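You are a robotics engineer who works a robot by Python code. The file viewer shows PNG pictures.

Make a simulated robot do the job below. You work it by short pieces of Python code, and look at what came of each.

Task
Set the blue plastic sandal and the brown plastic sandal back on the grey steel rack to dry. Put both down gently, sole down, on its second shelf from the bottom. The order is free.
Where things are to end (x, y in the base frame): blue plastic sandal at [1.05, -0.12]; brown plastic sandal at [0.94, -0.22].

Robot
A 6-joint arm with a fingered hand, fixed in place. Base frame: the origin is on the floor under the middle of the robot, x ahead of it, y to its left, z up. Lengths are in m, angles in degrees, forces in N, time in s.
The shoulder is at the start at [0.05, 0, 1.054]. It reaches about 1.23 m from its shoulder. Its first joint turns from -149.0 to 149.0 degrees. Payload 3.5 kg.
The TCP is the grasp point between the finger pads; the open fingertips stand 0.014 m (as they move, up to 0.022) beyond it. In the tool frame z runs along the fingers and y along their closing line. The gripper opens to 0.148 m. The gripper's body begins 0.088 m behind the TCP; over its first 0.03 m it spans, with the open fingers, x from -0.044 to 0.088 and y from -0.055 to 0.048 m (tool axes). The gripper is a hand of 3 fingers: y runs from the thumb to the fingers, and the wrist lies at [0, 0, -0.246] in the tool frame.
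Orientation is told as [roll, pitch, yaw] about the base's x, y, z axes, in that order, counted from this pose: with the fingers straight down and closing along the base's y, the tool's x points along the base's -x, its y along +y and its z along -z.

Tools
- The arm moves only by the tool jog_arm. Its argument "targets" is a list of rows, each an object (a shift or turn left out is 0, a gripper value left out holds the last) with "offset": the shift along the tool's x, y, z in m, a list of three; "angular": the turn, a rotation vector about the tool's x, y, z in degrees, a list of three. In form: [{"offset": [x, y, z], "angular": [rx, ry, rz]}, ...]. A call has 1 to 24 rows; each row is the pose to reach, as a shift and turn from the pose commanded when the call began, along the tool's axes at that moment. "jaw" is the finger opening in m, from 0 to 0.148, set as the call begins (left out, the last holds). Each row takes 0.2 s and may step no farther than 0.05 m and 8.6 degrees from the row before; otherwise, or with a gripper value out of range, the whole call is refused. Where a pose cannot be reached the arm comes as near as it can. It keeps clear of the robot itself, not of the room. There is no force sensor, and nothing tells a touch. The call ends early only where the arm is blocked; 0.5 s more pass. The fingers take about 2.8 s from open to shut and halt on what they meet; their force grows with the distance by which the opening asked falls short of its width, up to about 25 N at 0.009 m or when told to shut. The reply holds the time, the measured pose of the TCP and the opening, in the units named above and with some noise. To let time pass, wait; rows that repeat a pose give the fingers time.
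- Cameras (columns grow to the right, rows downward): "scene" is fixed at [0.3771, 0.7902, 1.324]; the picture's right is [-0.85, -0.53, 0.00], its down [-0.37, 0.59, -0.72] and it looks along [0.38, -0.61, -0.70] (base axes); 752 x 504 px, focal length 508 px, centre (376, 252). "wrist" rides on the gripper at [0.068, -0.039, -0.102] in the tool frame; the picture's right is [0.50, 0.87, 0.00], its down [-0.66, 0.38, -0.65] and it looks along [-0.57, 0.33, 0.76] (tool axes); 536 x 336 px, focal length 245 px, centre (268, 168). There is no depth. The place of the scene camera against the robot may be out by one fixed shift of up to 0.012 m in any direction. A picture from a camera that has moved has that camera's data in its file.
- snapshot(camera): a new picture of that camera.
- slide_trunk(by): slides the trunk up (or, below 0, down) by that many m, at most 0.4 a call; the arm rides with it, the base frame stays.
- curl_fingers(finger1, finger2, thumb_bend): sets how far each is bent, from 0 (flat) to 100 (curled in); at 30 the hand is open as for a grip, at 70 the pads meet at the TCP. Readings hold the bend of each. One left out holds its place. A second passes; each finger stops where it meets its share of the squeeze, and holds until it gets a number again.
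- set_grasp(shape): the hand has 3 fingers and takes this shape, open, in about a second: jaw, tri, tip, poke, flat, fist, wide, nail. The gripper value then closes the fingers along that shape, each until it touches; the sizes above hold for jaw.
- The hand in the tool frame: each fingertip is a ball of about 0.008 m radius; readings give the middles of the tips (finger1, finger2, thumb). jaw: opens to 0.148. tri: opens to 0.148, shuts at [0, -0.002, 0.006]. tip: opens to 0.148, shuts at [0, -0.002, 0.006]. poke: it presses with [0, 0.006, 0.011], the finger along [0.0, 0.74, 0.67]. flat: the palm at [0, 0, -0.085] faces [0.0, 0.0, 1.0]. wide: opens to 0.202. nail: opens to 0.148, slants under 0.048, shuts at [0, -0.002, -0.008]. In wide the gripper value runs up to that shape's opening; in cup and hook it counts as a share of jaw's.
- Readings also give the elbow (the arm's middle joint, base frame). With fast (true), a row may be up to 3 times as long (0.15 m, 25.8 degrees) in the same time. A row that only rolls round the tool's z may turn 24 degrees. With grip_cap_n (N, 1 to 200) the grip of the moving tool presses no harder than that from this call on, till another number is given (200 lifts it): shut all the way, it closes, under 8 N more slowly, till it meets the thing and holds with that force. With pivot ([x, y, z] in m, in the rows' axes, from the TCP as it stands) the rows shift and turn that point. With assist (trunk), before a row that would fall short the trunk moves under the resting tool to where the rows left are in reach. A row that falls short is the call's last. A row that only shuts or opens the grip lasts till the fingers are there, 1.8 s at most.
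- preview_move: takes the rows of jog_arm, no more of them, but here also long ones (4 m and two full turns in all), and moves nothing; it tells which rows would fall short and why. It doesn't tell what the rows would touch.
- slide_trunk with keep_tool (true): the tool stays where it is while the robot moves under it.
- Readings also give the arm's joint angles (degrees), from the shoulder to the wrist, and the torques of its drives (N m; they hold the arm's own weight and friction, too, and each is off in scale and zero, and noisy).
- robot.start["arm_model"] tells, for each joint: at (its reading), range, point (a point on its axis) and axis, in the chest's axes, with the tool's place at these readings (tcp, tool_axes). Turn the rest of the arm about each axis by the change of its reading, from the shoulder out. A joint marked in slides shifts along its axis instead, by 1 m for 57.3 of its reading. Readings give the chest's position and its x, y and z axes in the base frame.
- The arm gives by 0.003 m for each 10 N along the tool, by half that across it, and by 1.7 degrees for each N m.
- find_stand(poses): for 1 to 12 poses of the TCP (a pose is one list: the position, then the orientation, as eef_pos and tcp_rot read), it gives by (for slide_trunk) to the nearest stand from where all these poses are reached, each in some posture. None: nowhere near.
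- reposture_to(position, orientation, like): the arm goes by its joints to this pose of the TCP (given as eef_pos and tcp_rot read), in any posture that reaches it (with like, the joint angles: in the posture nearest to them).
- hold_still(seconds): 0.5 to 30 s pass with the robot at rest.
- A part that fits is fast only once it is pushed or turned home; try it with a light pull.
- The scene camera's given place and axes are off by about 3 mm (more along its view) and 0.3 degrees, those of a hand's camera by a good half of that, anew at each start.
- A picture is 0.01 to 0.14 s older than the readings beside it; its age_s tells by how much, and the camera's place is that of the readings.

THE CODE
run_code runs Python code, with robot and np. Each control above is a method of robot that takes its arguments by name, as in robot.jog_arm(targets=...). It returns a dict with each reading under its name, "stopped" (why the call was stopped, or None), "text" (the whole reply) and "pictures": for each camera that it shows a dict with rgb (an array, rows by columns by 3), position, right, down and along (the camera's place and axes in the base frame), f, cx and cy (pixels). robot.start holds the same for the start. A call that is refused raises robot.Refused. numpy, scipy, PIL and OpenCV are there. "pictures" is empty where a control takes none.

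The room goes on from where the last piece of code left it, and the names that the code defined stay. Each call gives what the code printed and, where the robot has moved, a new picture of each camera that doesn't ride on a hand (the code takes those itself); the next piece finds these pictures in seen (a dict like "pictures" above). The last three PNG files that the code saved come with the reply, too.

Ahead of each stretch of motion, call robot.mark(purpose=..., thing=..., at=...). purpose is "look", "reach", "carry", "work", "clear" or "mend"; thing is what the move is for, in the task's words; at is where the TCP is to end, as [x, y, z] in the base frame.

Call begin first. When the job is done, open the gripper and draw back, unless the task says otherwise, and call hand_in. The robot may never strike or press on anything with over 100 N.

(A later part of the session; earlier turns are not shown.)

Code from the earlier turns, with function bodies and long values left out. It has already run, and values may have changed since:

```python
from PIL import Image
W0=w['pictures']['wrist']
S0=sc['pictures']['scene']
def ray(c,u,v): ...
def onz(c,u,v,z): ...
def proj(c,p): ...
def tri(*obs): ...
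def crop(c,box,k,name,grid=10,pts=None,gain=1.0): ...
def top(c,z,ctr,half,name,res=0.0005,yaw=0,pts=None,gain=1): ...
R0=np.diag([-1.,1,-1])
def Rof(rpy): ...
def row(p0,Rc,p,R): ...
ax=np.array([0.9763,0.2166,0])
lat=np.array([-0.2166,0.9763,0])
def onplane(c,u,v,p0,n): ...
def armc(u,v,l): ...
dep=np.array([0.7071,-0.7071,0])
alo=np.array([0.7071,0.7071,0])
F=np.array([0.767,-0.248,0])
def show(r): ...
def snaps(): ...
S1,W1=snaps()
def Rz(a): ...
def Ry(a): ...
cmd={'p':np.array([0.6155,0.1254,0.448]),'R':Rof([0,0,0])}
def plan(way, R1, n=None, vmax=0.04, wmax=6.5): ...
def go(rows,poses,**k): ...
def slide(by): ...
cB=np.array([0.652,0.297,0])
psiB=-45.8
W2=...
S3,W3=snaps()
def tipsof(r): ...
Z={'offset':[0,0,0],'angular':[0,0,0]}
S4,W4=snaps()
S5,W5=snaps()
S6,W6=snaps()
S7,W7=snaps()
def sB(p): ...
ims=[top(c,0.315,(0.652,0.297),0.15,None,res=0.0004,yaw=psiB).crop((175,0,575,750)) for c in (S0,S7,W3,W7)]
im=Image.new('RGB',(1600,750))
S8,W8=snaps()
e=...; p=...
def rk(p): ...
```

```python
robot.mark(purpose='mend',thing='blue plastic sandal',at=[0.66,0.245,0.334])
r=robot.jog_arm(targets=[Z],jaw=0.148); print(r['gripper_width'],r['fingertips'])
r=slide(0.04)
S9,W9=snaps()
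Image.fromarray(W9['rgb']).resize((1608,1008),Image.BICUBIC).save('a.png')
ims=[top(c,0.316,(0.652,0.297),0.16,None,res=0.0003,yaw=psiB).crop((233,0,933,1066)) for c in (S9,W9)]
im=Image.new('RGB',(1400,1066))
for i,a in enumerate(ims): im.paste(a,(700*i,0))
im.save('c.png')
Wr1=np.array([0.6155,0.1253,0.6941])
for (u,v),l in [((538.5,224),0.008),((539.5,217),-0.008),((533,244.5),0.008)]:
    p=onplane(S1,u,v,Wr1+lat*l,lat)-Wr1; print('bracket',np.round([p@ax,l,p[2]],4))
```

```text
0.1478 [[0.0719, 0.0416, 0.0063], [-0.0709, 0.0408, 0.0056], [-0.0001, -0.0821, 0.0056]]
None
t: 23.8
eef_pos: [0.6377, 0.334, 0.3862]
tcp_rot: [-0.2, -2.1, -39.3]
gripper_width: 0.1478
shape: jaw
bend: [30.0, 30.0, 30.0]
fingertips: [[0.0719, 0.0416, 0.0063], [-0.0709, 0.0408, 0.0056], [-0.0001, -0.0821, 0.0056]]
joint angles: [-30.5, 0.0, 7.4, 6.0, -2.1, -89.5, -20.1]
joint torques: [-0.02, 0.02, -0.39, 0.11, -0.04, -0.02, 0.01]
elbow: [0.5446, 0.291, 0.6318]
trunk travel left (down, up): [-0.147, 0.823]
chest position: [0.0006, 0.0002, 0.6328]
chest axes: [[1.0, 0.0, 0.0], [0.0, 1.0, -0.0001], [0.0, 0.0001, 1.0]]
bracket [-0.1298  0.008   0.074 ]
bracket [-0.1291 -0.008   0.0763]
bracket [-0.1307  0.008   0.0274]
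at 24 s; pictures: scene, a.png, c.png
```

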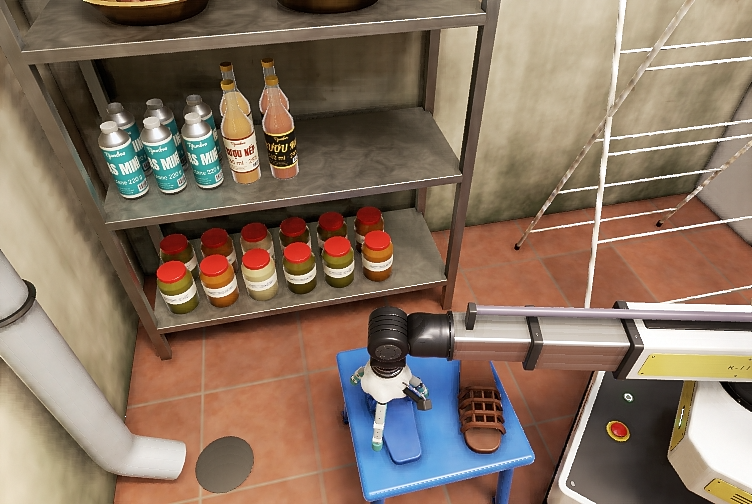

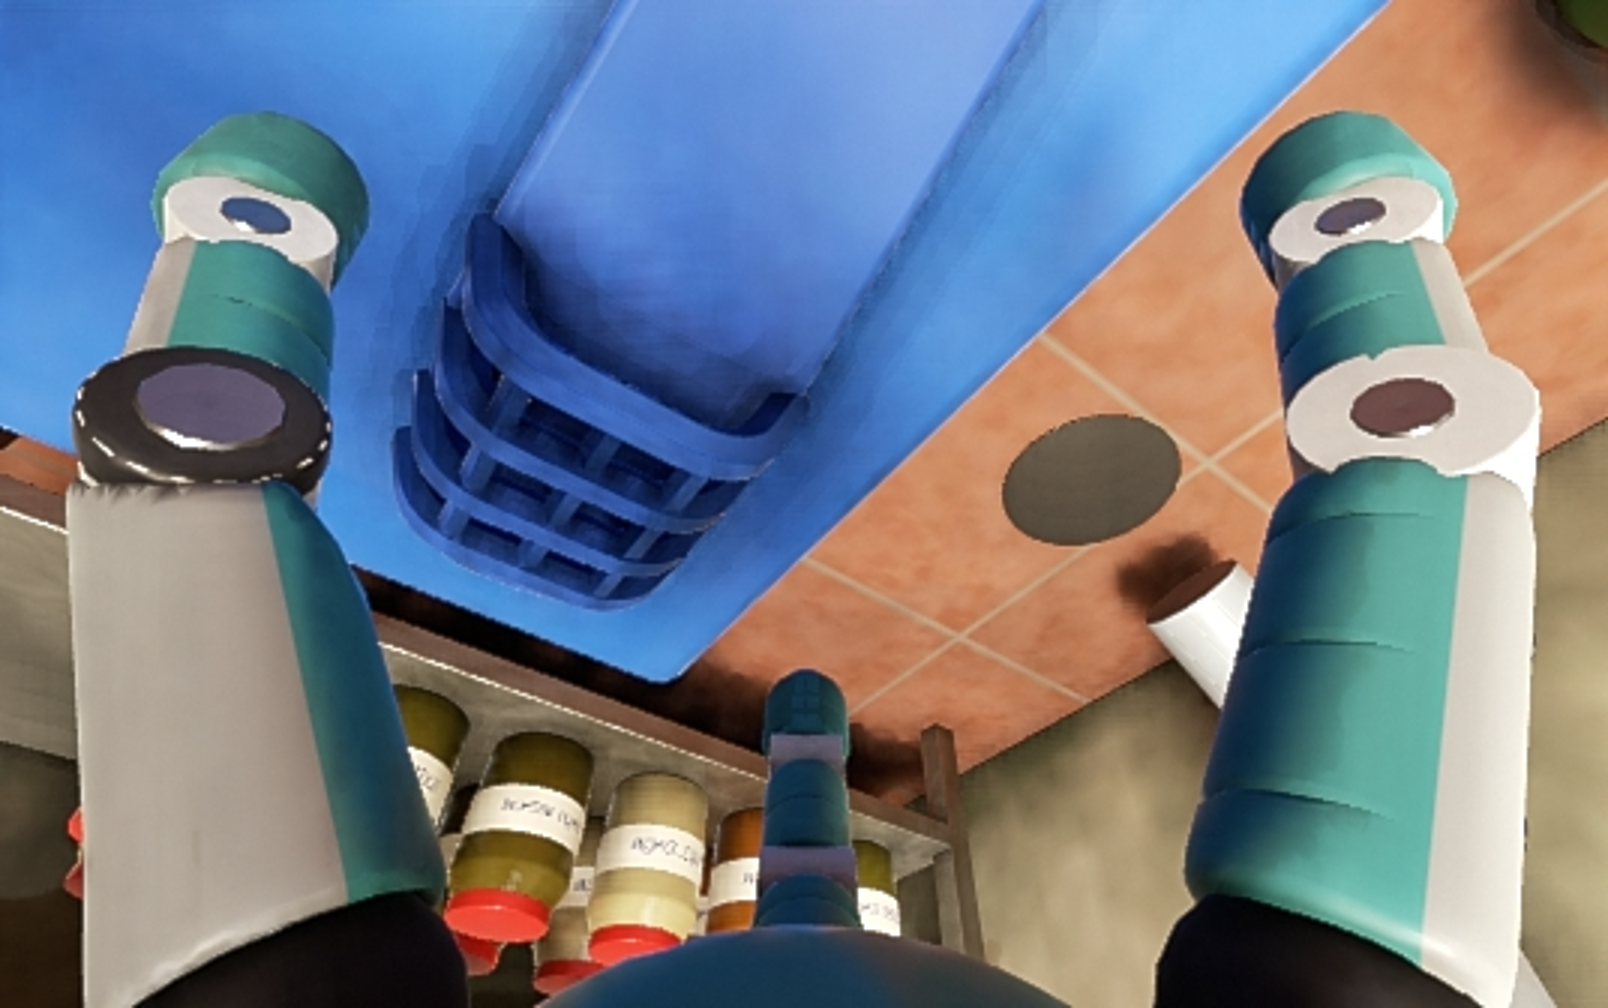

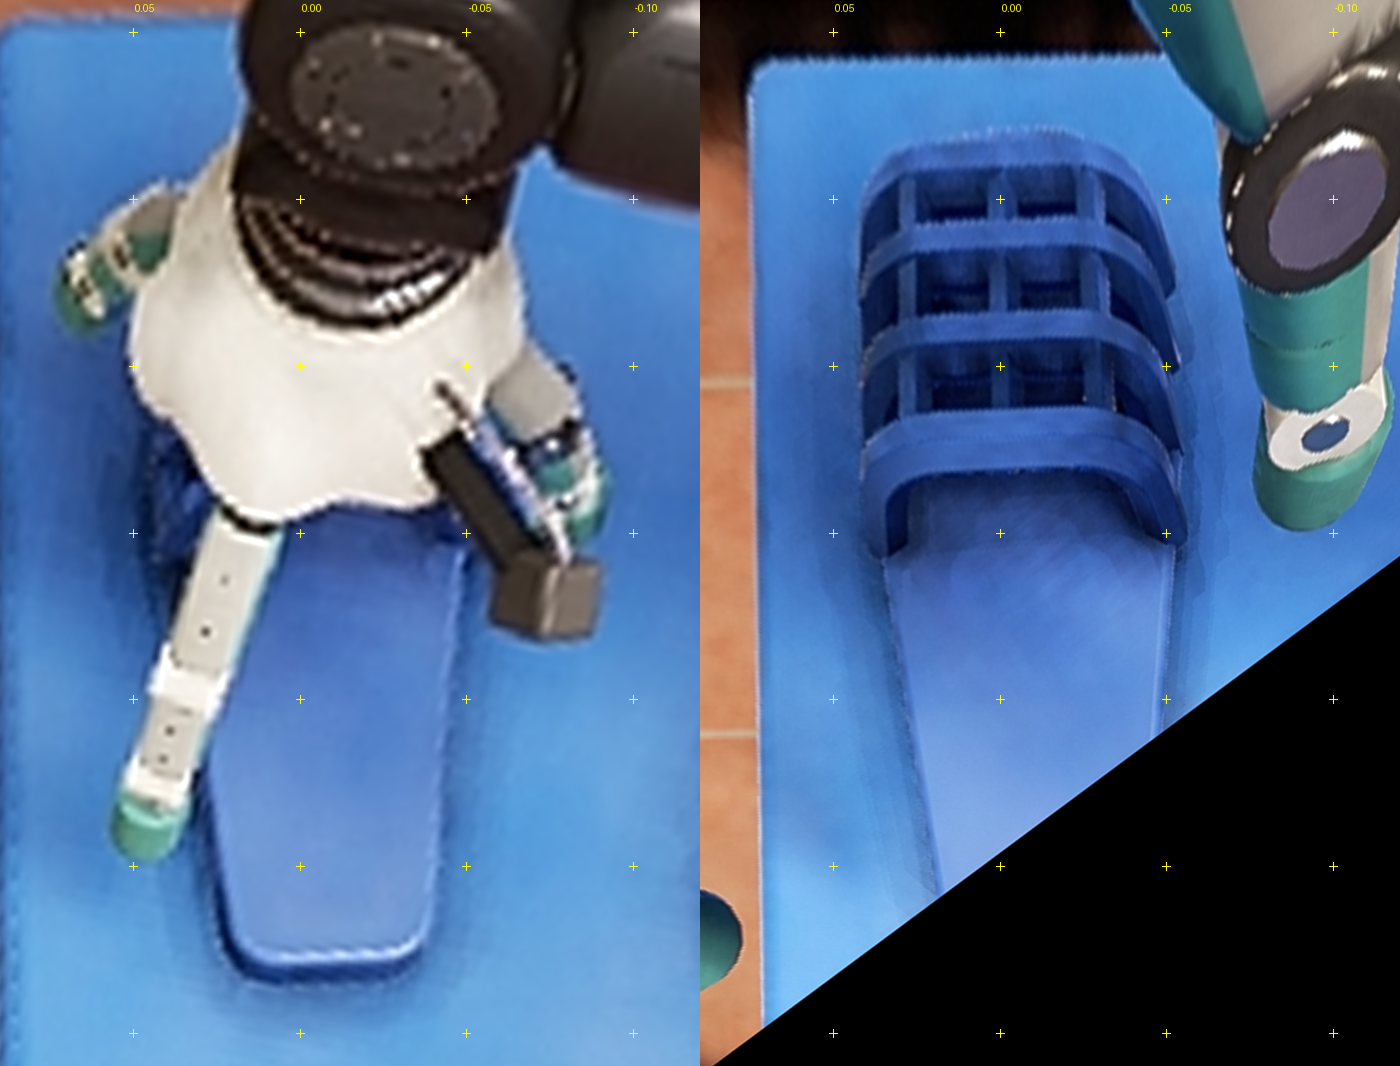

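```python
cB=cB+Rz(psiB)@np.array([-0.004,-0.008,0]); psiB=-44.1
offB=np.array([0.042,-0.015,0])
gB=cB+Rz(psiB)@offB; RgB=Rz(psiB)@Ry(2.5)@R0
print(gB,cmd['p'])
robot.mark(purpose='reach',thing='blue plastic sandal',at=[float(gB[0]),float(gB[1]),0.336])
rows,poses=plan([gB],RgB,n=5)
pv=robot.preview_move(targets=rows)['text'];print(len(rows),pv)
assert pv.startswith('every')
r=go(rows,poses)
S10,W10=snaps()
print([sB(t) for t in tipsof(r)])
Image.fromarray(W10['rgb']).resize((1608,1008),Image.BICUBIC).save('a.png')
top(W10,0.335,cB[:2],0.16,'b.png',res=0.0003,yaw=psiB,pts=tipsof(r),gain=1.4)
```

```text
[0.6632 0.2543 0.    ] [0.638  0.335  0.3866]
5 every row is in reach
fingertips at the last pose, as now bent (base frame): [[0.64, 0.334, 0.384], [0.742, 0.235, 0.378], [0.605, 0.196, 0.381]]
None
t: 25.2
eef_pos: [0.6622, 0.2547, 0.3866]
tcp_rot: [0.1, 2.4, -44.1]
gripper_width: 0.1478
shape: jaw
bend: [30.0, 30.0, 30.0]
fingertips: [[0.0719, 0.0416, 0.0063], [-0.0709, 0.0408, 0.0056], [-0.0001, -0.0821, 0.0056]]
joint angles: [-21.7, 0.0, 7.2, 5.8, 2.3, -90.8, -24.2]
joint torques: [-0.41, 0.02, 0.09, 0.08, -0.04, -0.04, 0.06]
elbow: [0.5753, 0.2065, 0.6319]
joints allow a turn about the tool's z of: [190.0, -140.0]
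trunk travel left (down, up): [-0.147, 0.823]
chest position: [0.0006, 0.0002, 0.6328]
chest axes: [[1.0, 0.0, 0.0], [0.0, 1.0, -0.0001], [0.0, 0.0001, 1.0]]
[array([-0.0311,  0.0262,  0.3834]), array([0.1116, 0.0254, 0.3781]), array([ 0.0409, -0.0975,  0.3809])]
at 25 s; pictures: scene, a.png, b.png
```

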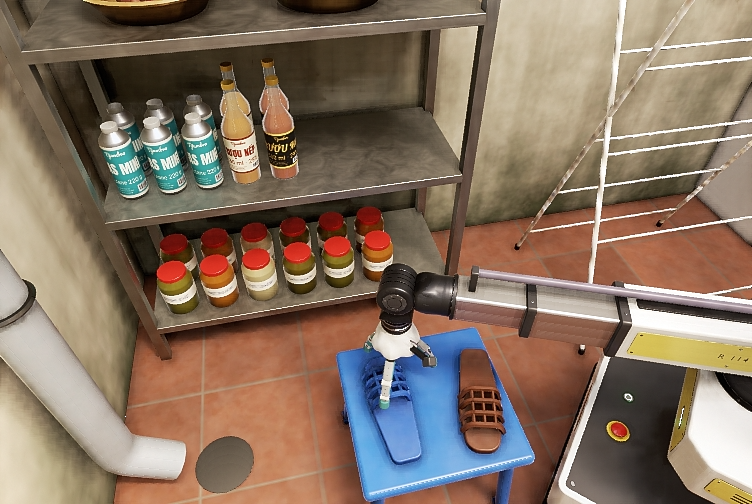

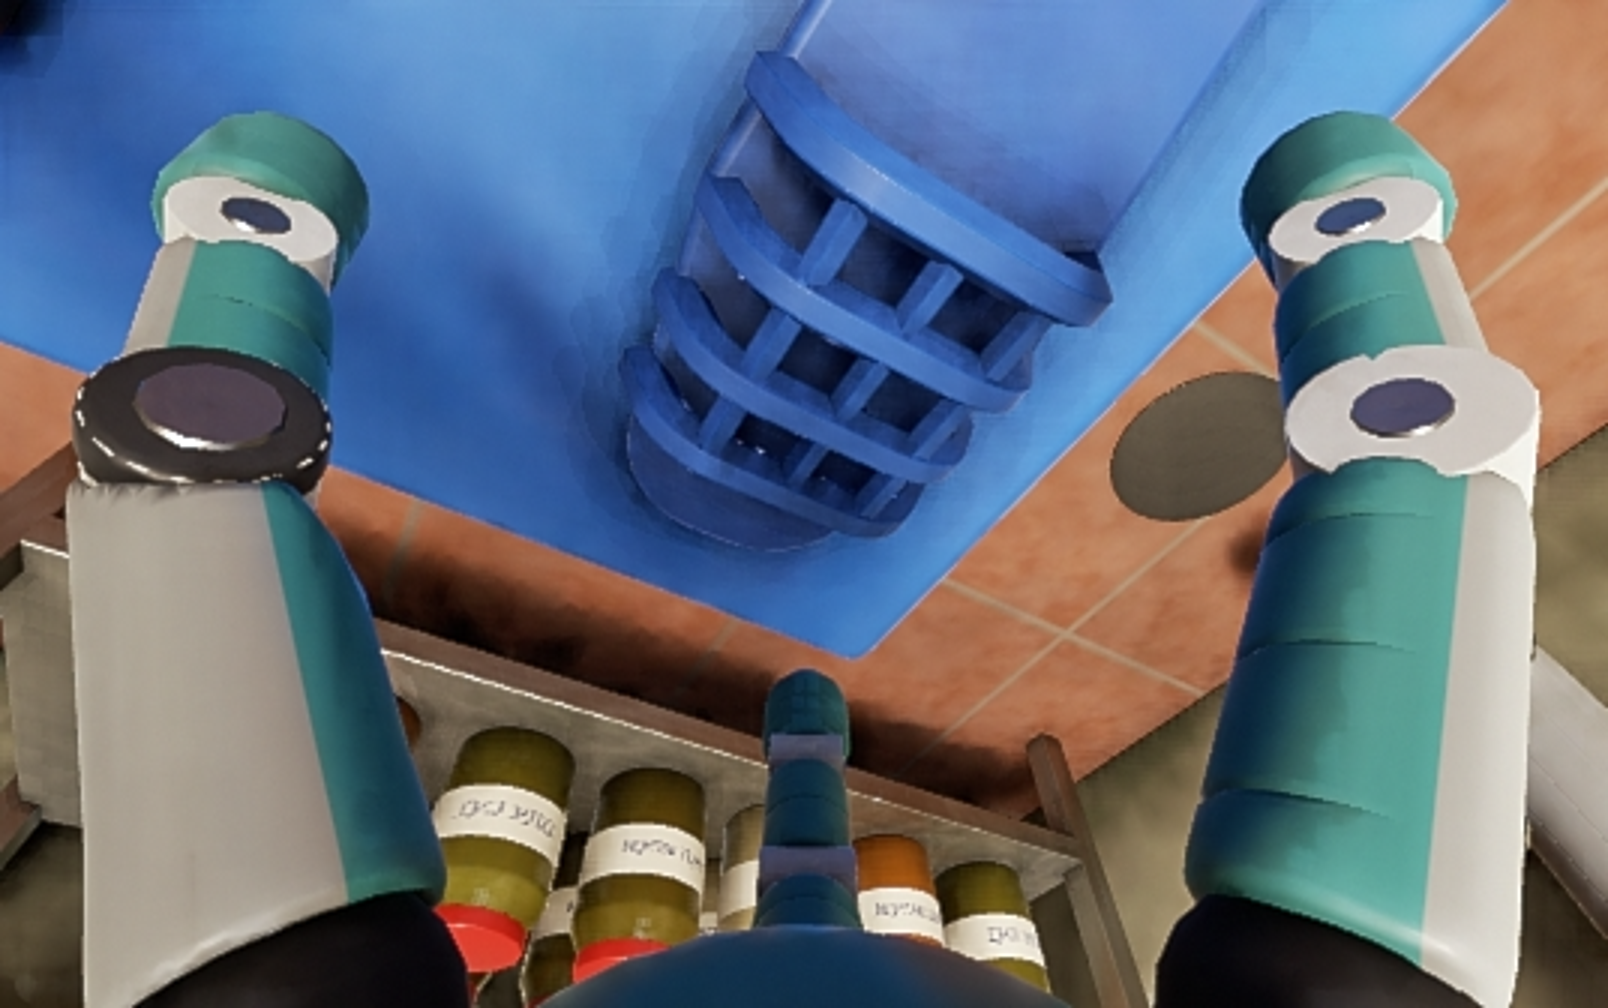

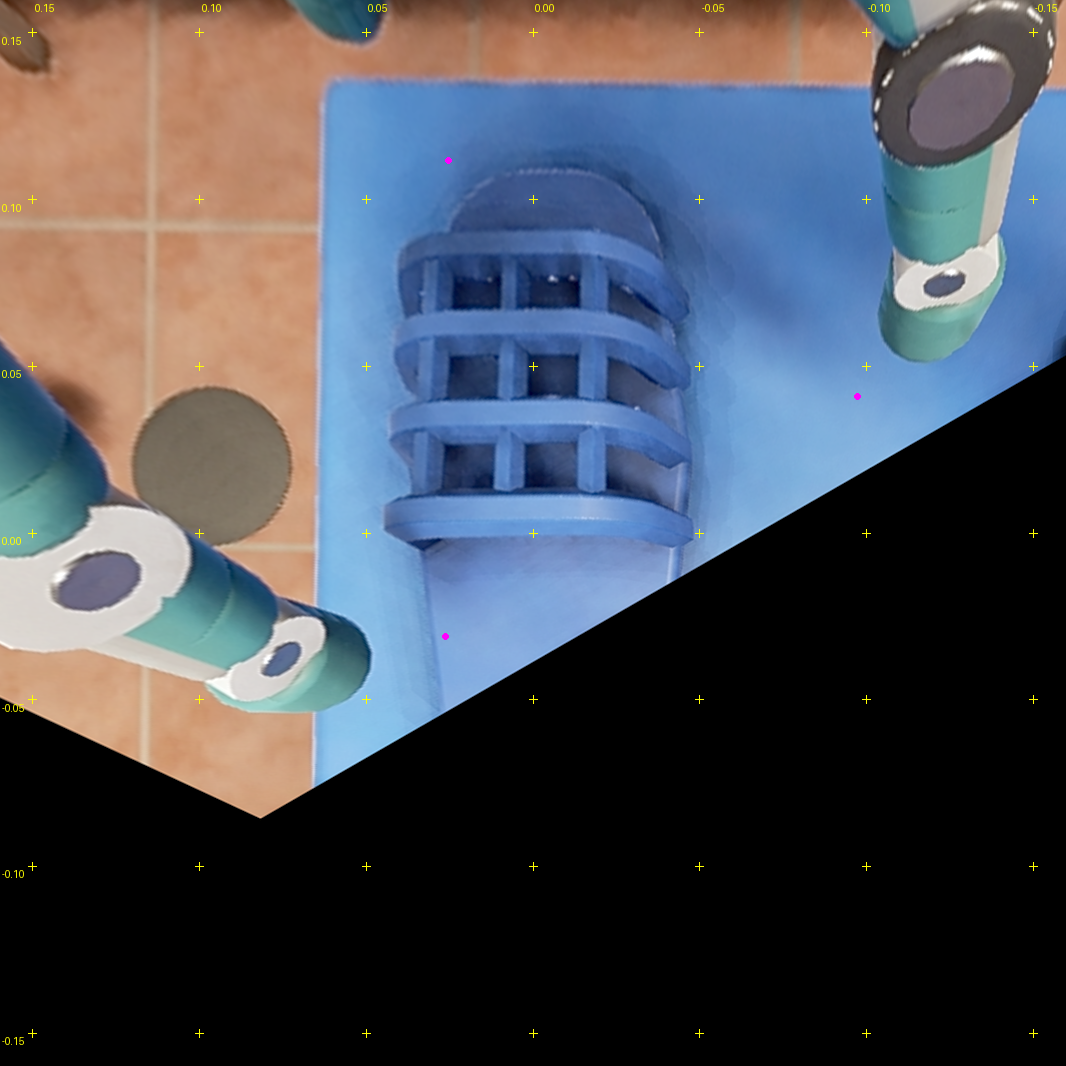

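```python
r=slide(-0.0505)
S11,W11=snaps()
r=robot.jog_arm(targets=[Z]*4,jaw=0.045,grip_cap_n=18); print(r['stopped']); show(r)
S12,W12=snaps(); rg=r
print([sB(t) for t in tipsof(r)])
Image.fromarray(W12['rgb']).resize((1608,1008),Image.BICUBIC).save('a.png')
ims=[top(c,0.33,cB[:2],0.16,None,res=0.0003,yaw=psiB,pts=tipsof(r),gain=1.4).crop((233,0,933,800)) for c in (W11,W12)]
im=Image.new('RGB',(1400,800))
for i,a in enumerate(ims): im.paste(a,(700*i,0))
im.save('c.png')
```

```text
None
t: 26.4
eef_pos: [0.6619, 0.2546, 0.3362]
tcp_rot: [0.1, 2.3, -44.2]
gripper_width: 0.1478
shape: jaw
bend: [30.0, 30.0, 30.0]
fingertips: [[0.0719, 0.0416, 0.0063], [-0.0709, 0.0408, 0.0056], [-0.0001, -0.0821, 0.0056]]
joint angles: [-21.7, 0.0, 7.2, 5.8, 2.2, -90.8, -24.1]
joint torques: [0.06, 0.02, 0.06, 0.19, 0.03, -0.05, 0.01]
elbow: [0.5775, 0.2109, 0.5833]
trunk travel left (down, up): [-0.097, 0.873]
chest position: [0.0001, 0.0002, 0.5834]
chest axes: [[1.0, 0.0, 0.0], [0.0, 1.0, -0.0001], [0.0, 0.0001, 1.0]]
None
t: 29.5
eef_pos: [0.6619, 0.2546, 0.3362]
tcp_rot: [0.1, 2.2, -44.2]
gripper_width: 0.0578
shape: jaw
bend: [53.0, 50.0, 60.0]
fingertips: [[0.0382, 0.0151, 0.004], [-0.044, 0.016, 0.0045], [0.0, -0.0192, 0.0006]]
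joint angles: [-21.8, 0.0, 7.2, 5.8, 2.1, -90.7, -24.1]
joint torques: [0.18, 0.02, 0.17, 0.23, 0.12, -0.07, 0.01]
elbow: [0.5761, 0.2114, 0.5828]
joints allow a turn about the tool's z of: [190.0, -140.0]
trunk travel left (down, up): [-0.097, 0.873]
chest position: [0.0002, 0.0002, 0.5834]
chest axes: [[1.0, 0.0, -0.0001], [0.0, 1.0, -0.0001], [0.0001, 0.0001, 1.0]]
[array([ 0.0026, -0.0005,  0.3337]), array([0.0847, 0.0003, 0.33  ]), array([ 0.0408, -0.0349,  0.3356])]
at 30 s; pictures: scene, a.png, c.png
```

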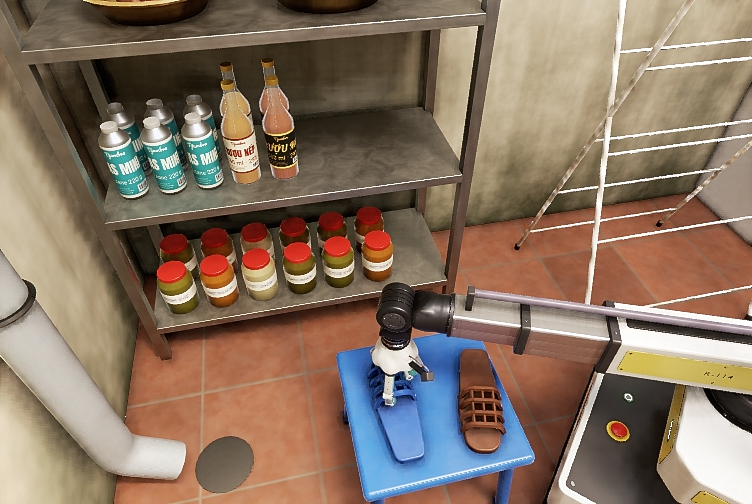

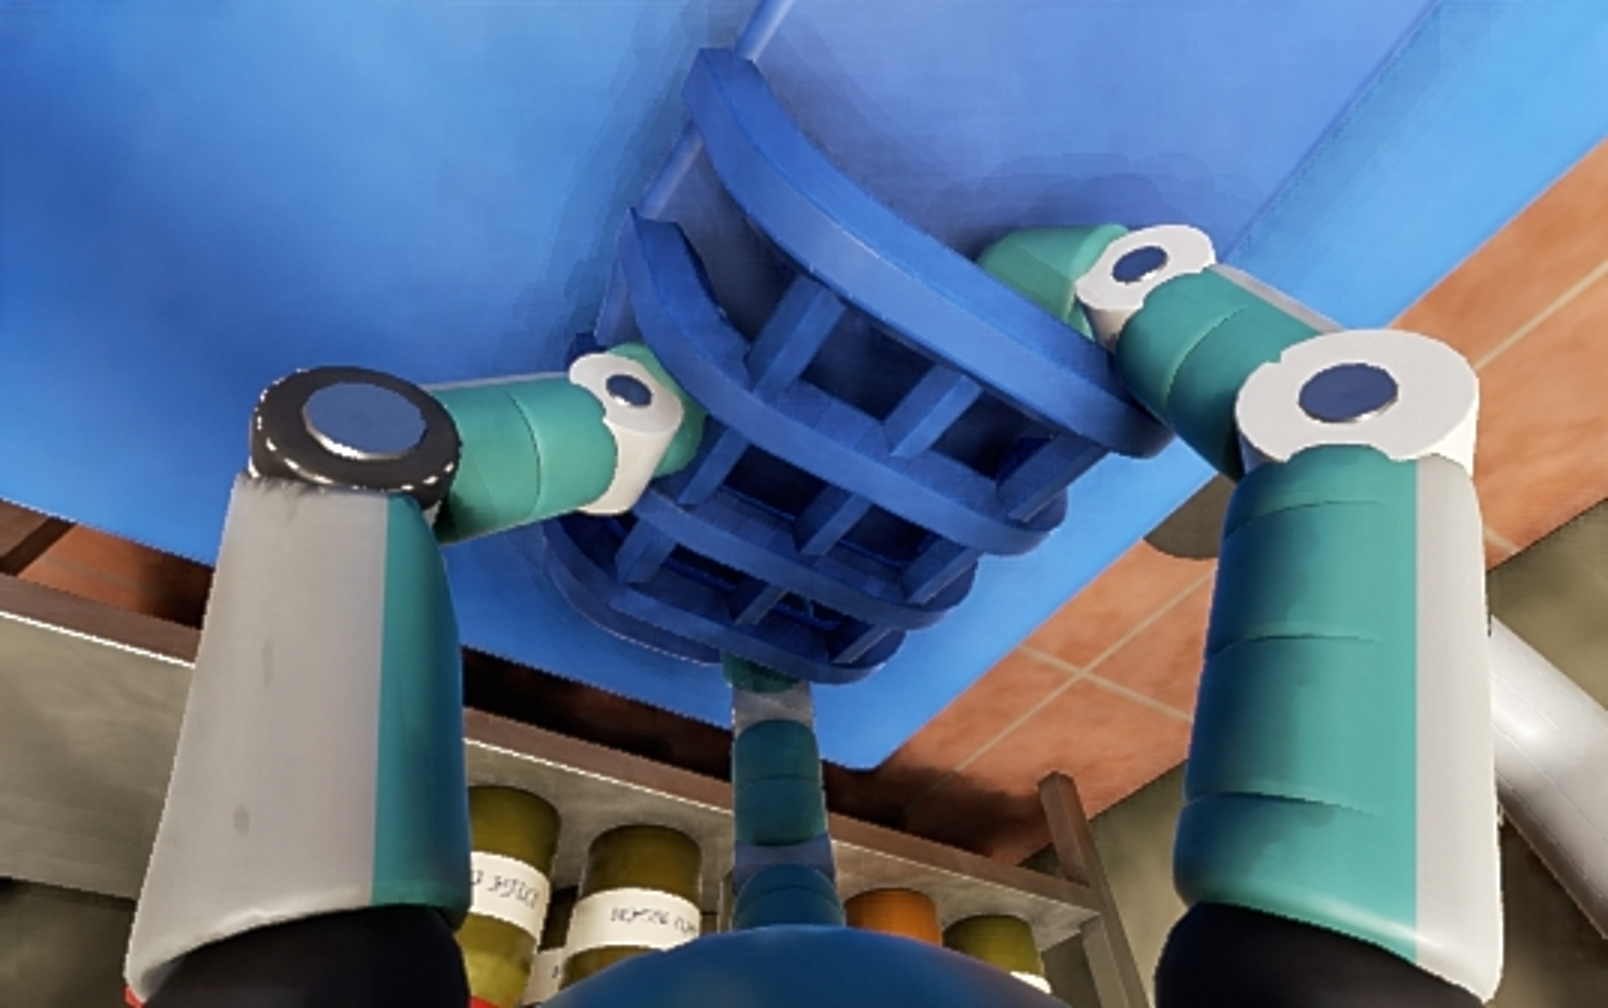

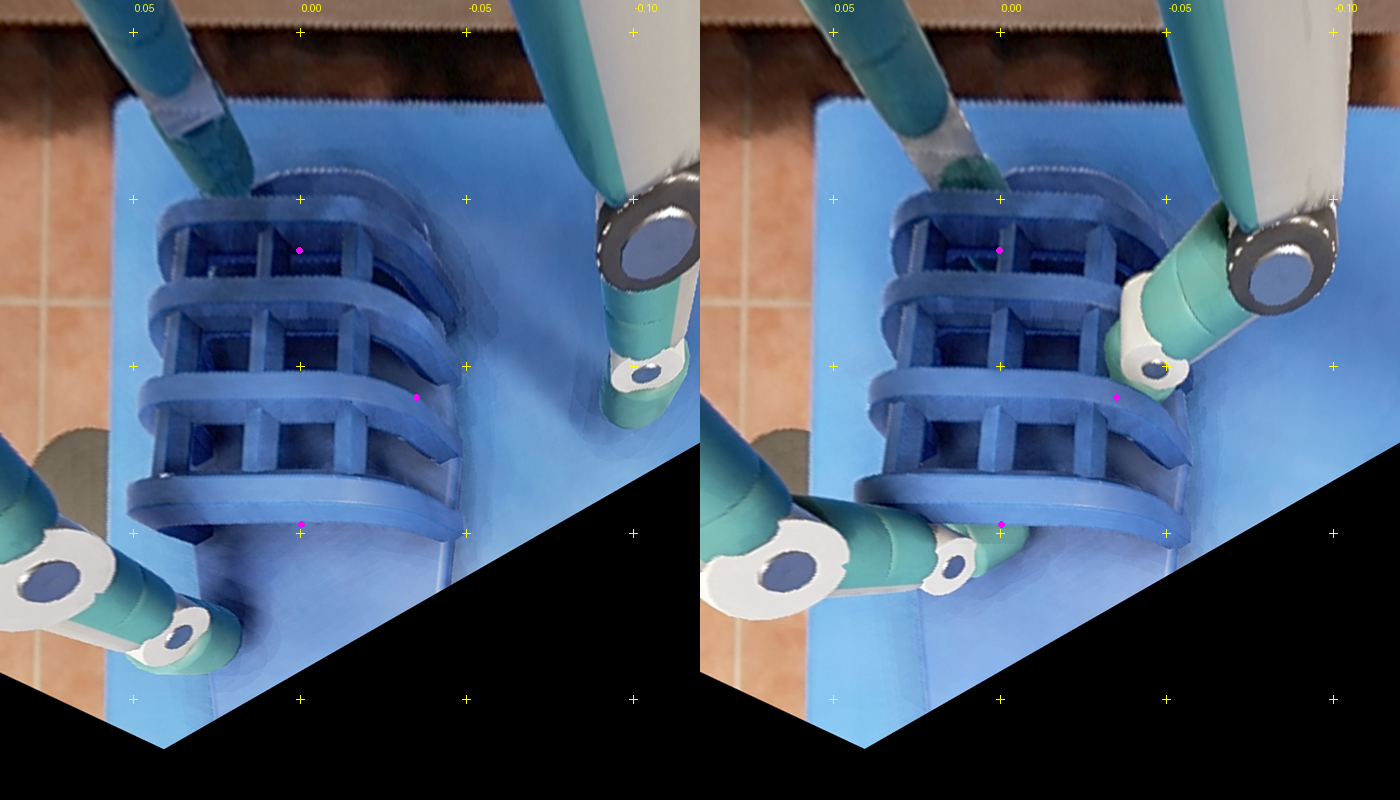

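```python
robot.mark(purpose='carry',thing='blue plastic sandal',at=[1.033,-0.088,0.586])
r=slide(0.03)
S13,W13=snaps()
print([sB(t) for t in tipsof(r)])
Image.fromarray(W13['rgb']).resize((1608,1008),Image.BICUBIC).save('a.png')
crop(S13,(340,310,460,480),7,'b.png')
crop(S12,(340,310,460,480),7,'c.png')
```

```text
None
t: 30.6
eef_pos: [0.663, 0.2553, 0.3668]
tcp_rot: [0.1, 2.3, -44.2]
gripper_width: 0.0549
shape: jaw
bend: [58.0, 50.0, 60.0]
fingertips: [[0.0308, 0.0106, 0.0022], [-0.0438, 0.0151, 0.0045], [0.0013, -0.0185, 0.0005]]
joint angles: [-21.8, 0.0, 7.2, 5.8, 2.1, -90.8, -24.1]
joint torques: [-0.15, 0.01, -0.07, -0.28, 0.1, -0.07, 0.01]
elbow: [0.5759, 0.2092, 0.6124]
trunk travel left (down, up): [-0.127, 0.843]
chest position: [-0.0005, 0.0001, 0.6131]
chest axes: [[1.0, 0.0, -0.0001], [0.0, 1.0, -0.0001], [0.0001, 0.0001, 1.0]]
[array([ 0.0103, -0.0038,  0.3659]), array([0.0848, 0.0006, 0.3606]), array([ 0.0398, -0.0329,  0.3663])]
at 31 s; pictures: scene, a.png, b.png, c.png
```

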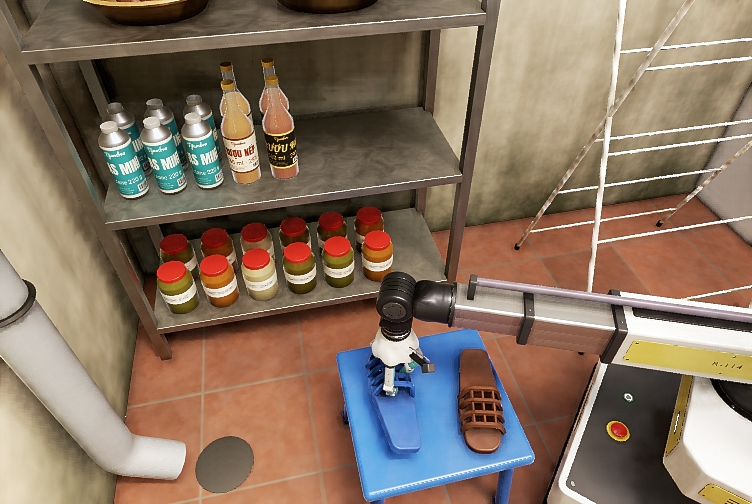

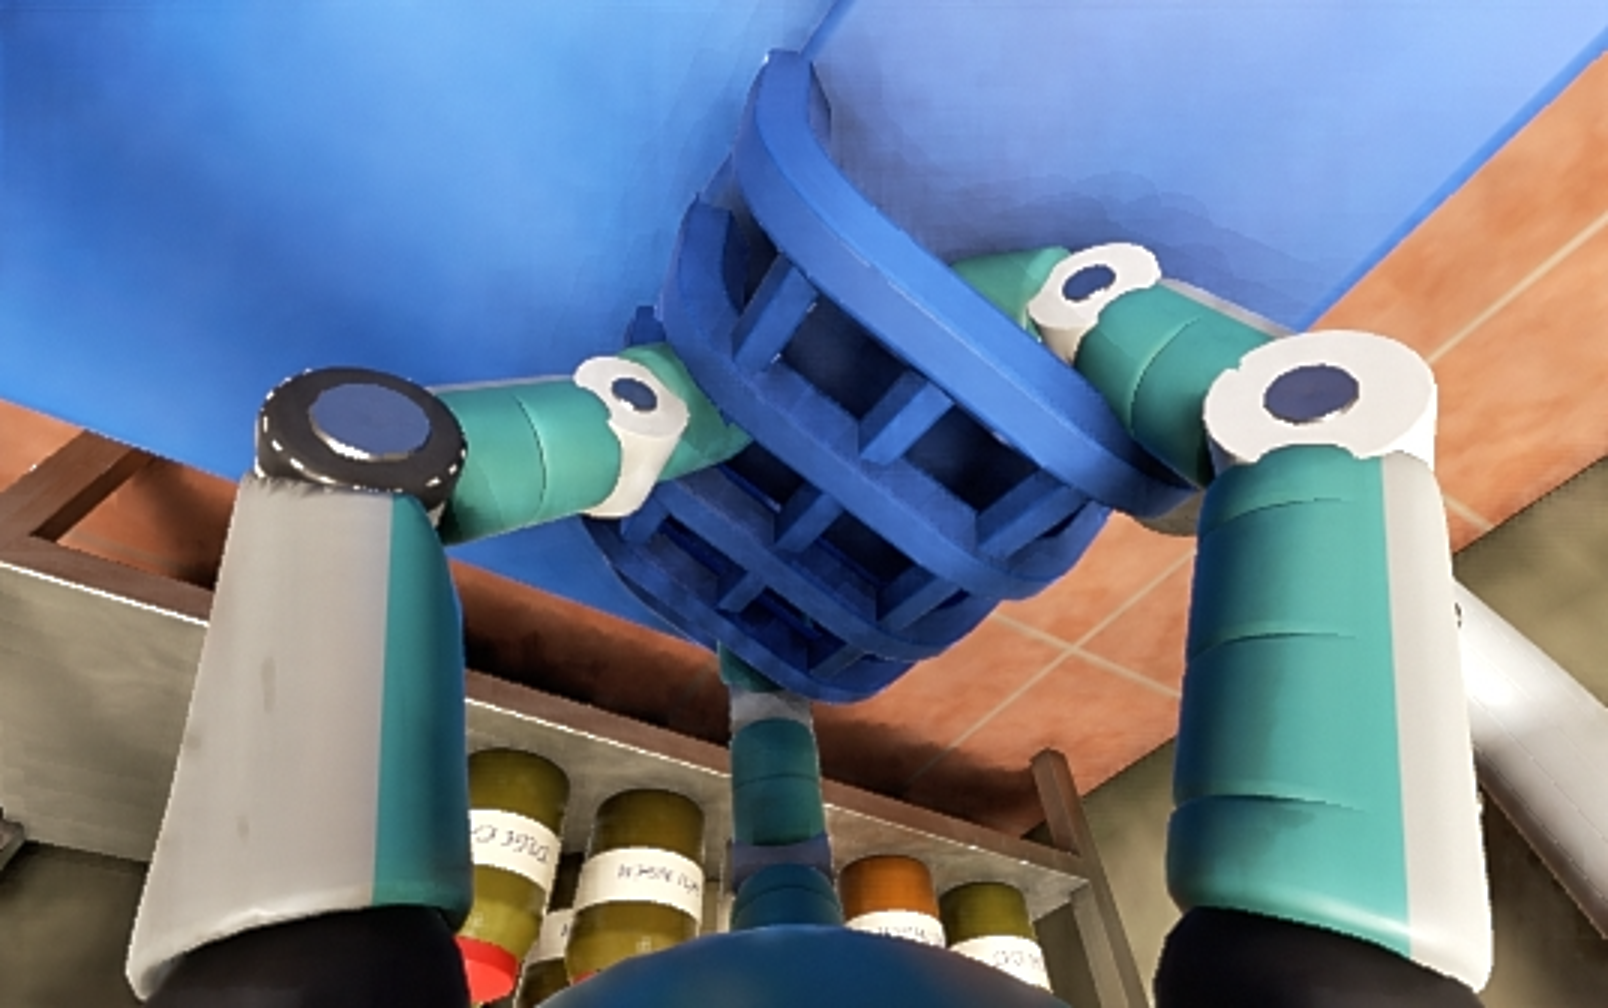

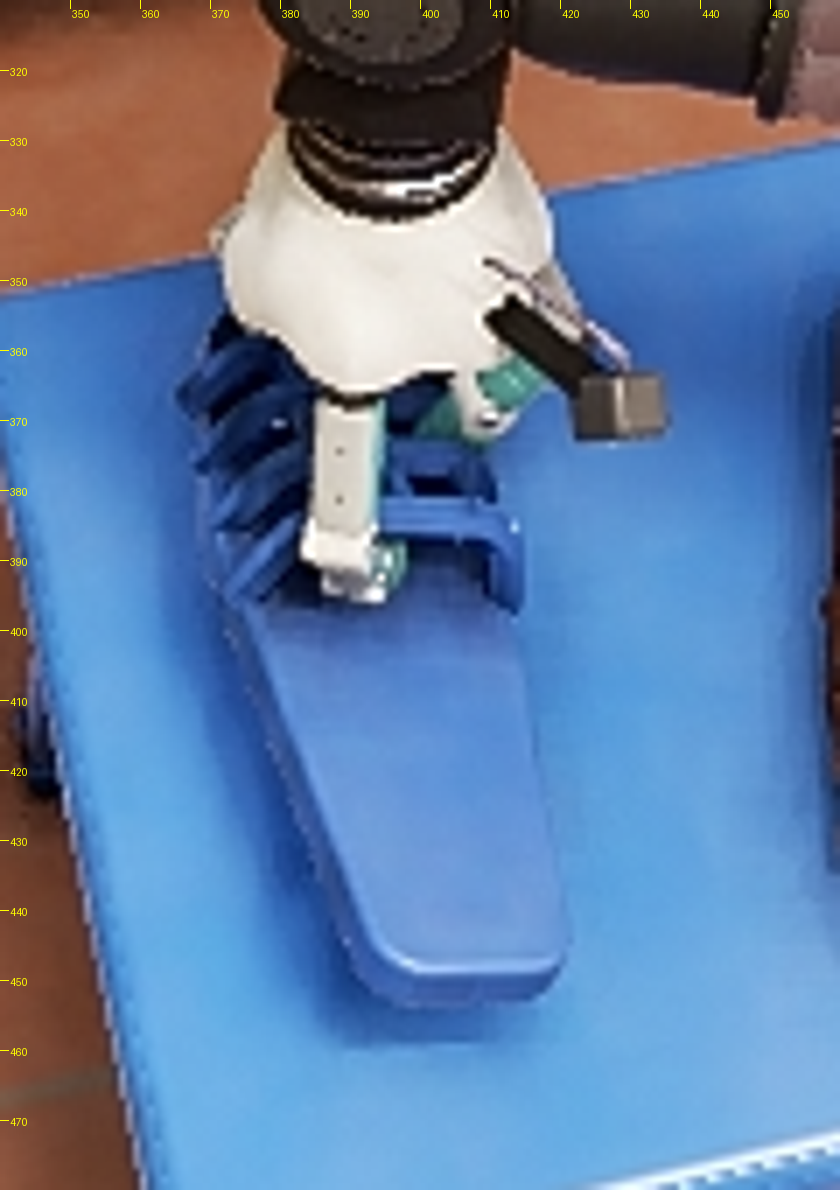

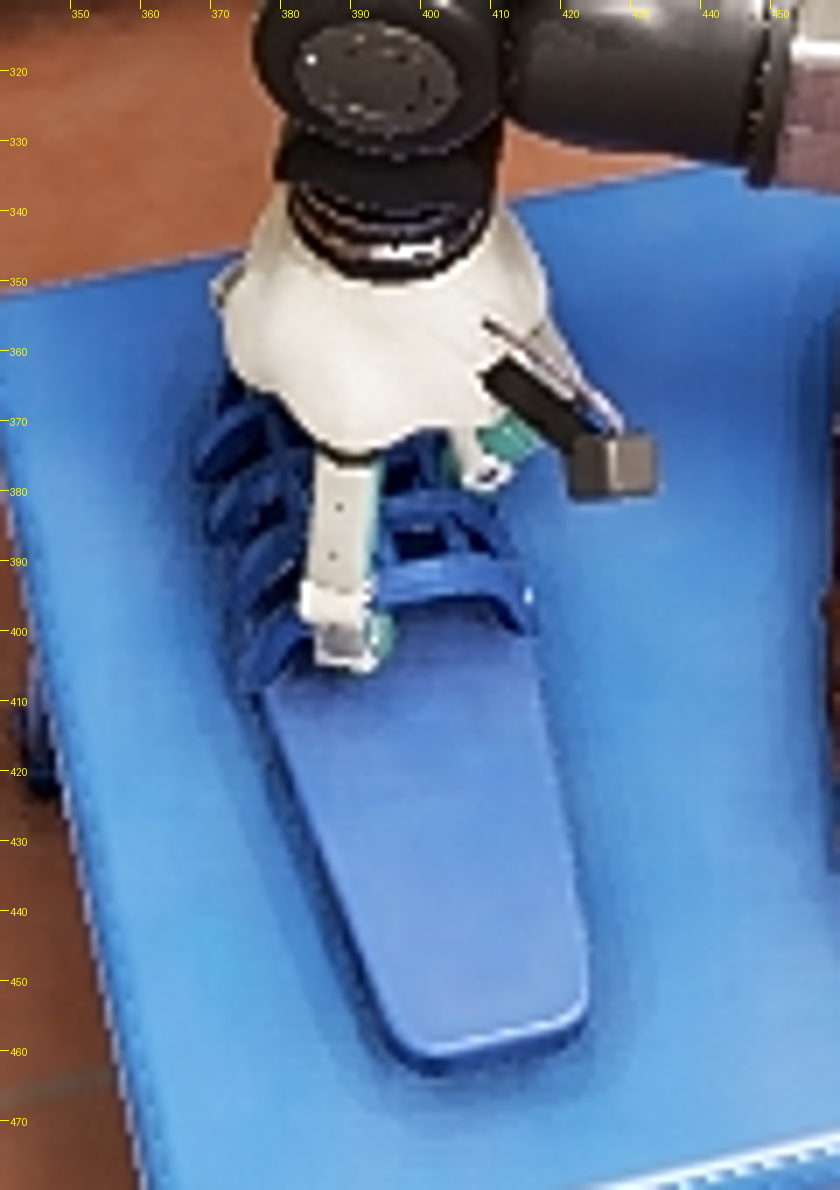

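```python
S14,W14=snaps()
crop(W14,(170,0,420,245),6,'a.png',gain=1.7)
crop(W11,(170,0,420,245),6,'b.png',gain=1.7)
crop(W10,(170,0,420,245),6,'c.png',gain=1.7)
print(np.abs(W14['rgb'].astype(float)-W13['rgb']).mean())
```

```text
15.661306562425965
at 31 s; pictures: a.png, b.png, c.png
```

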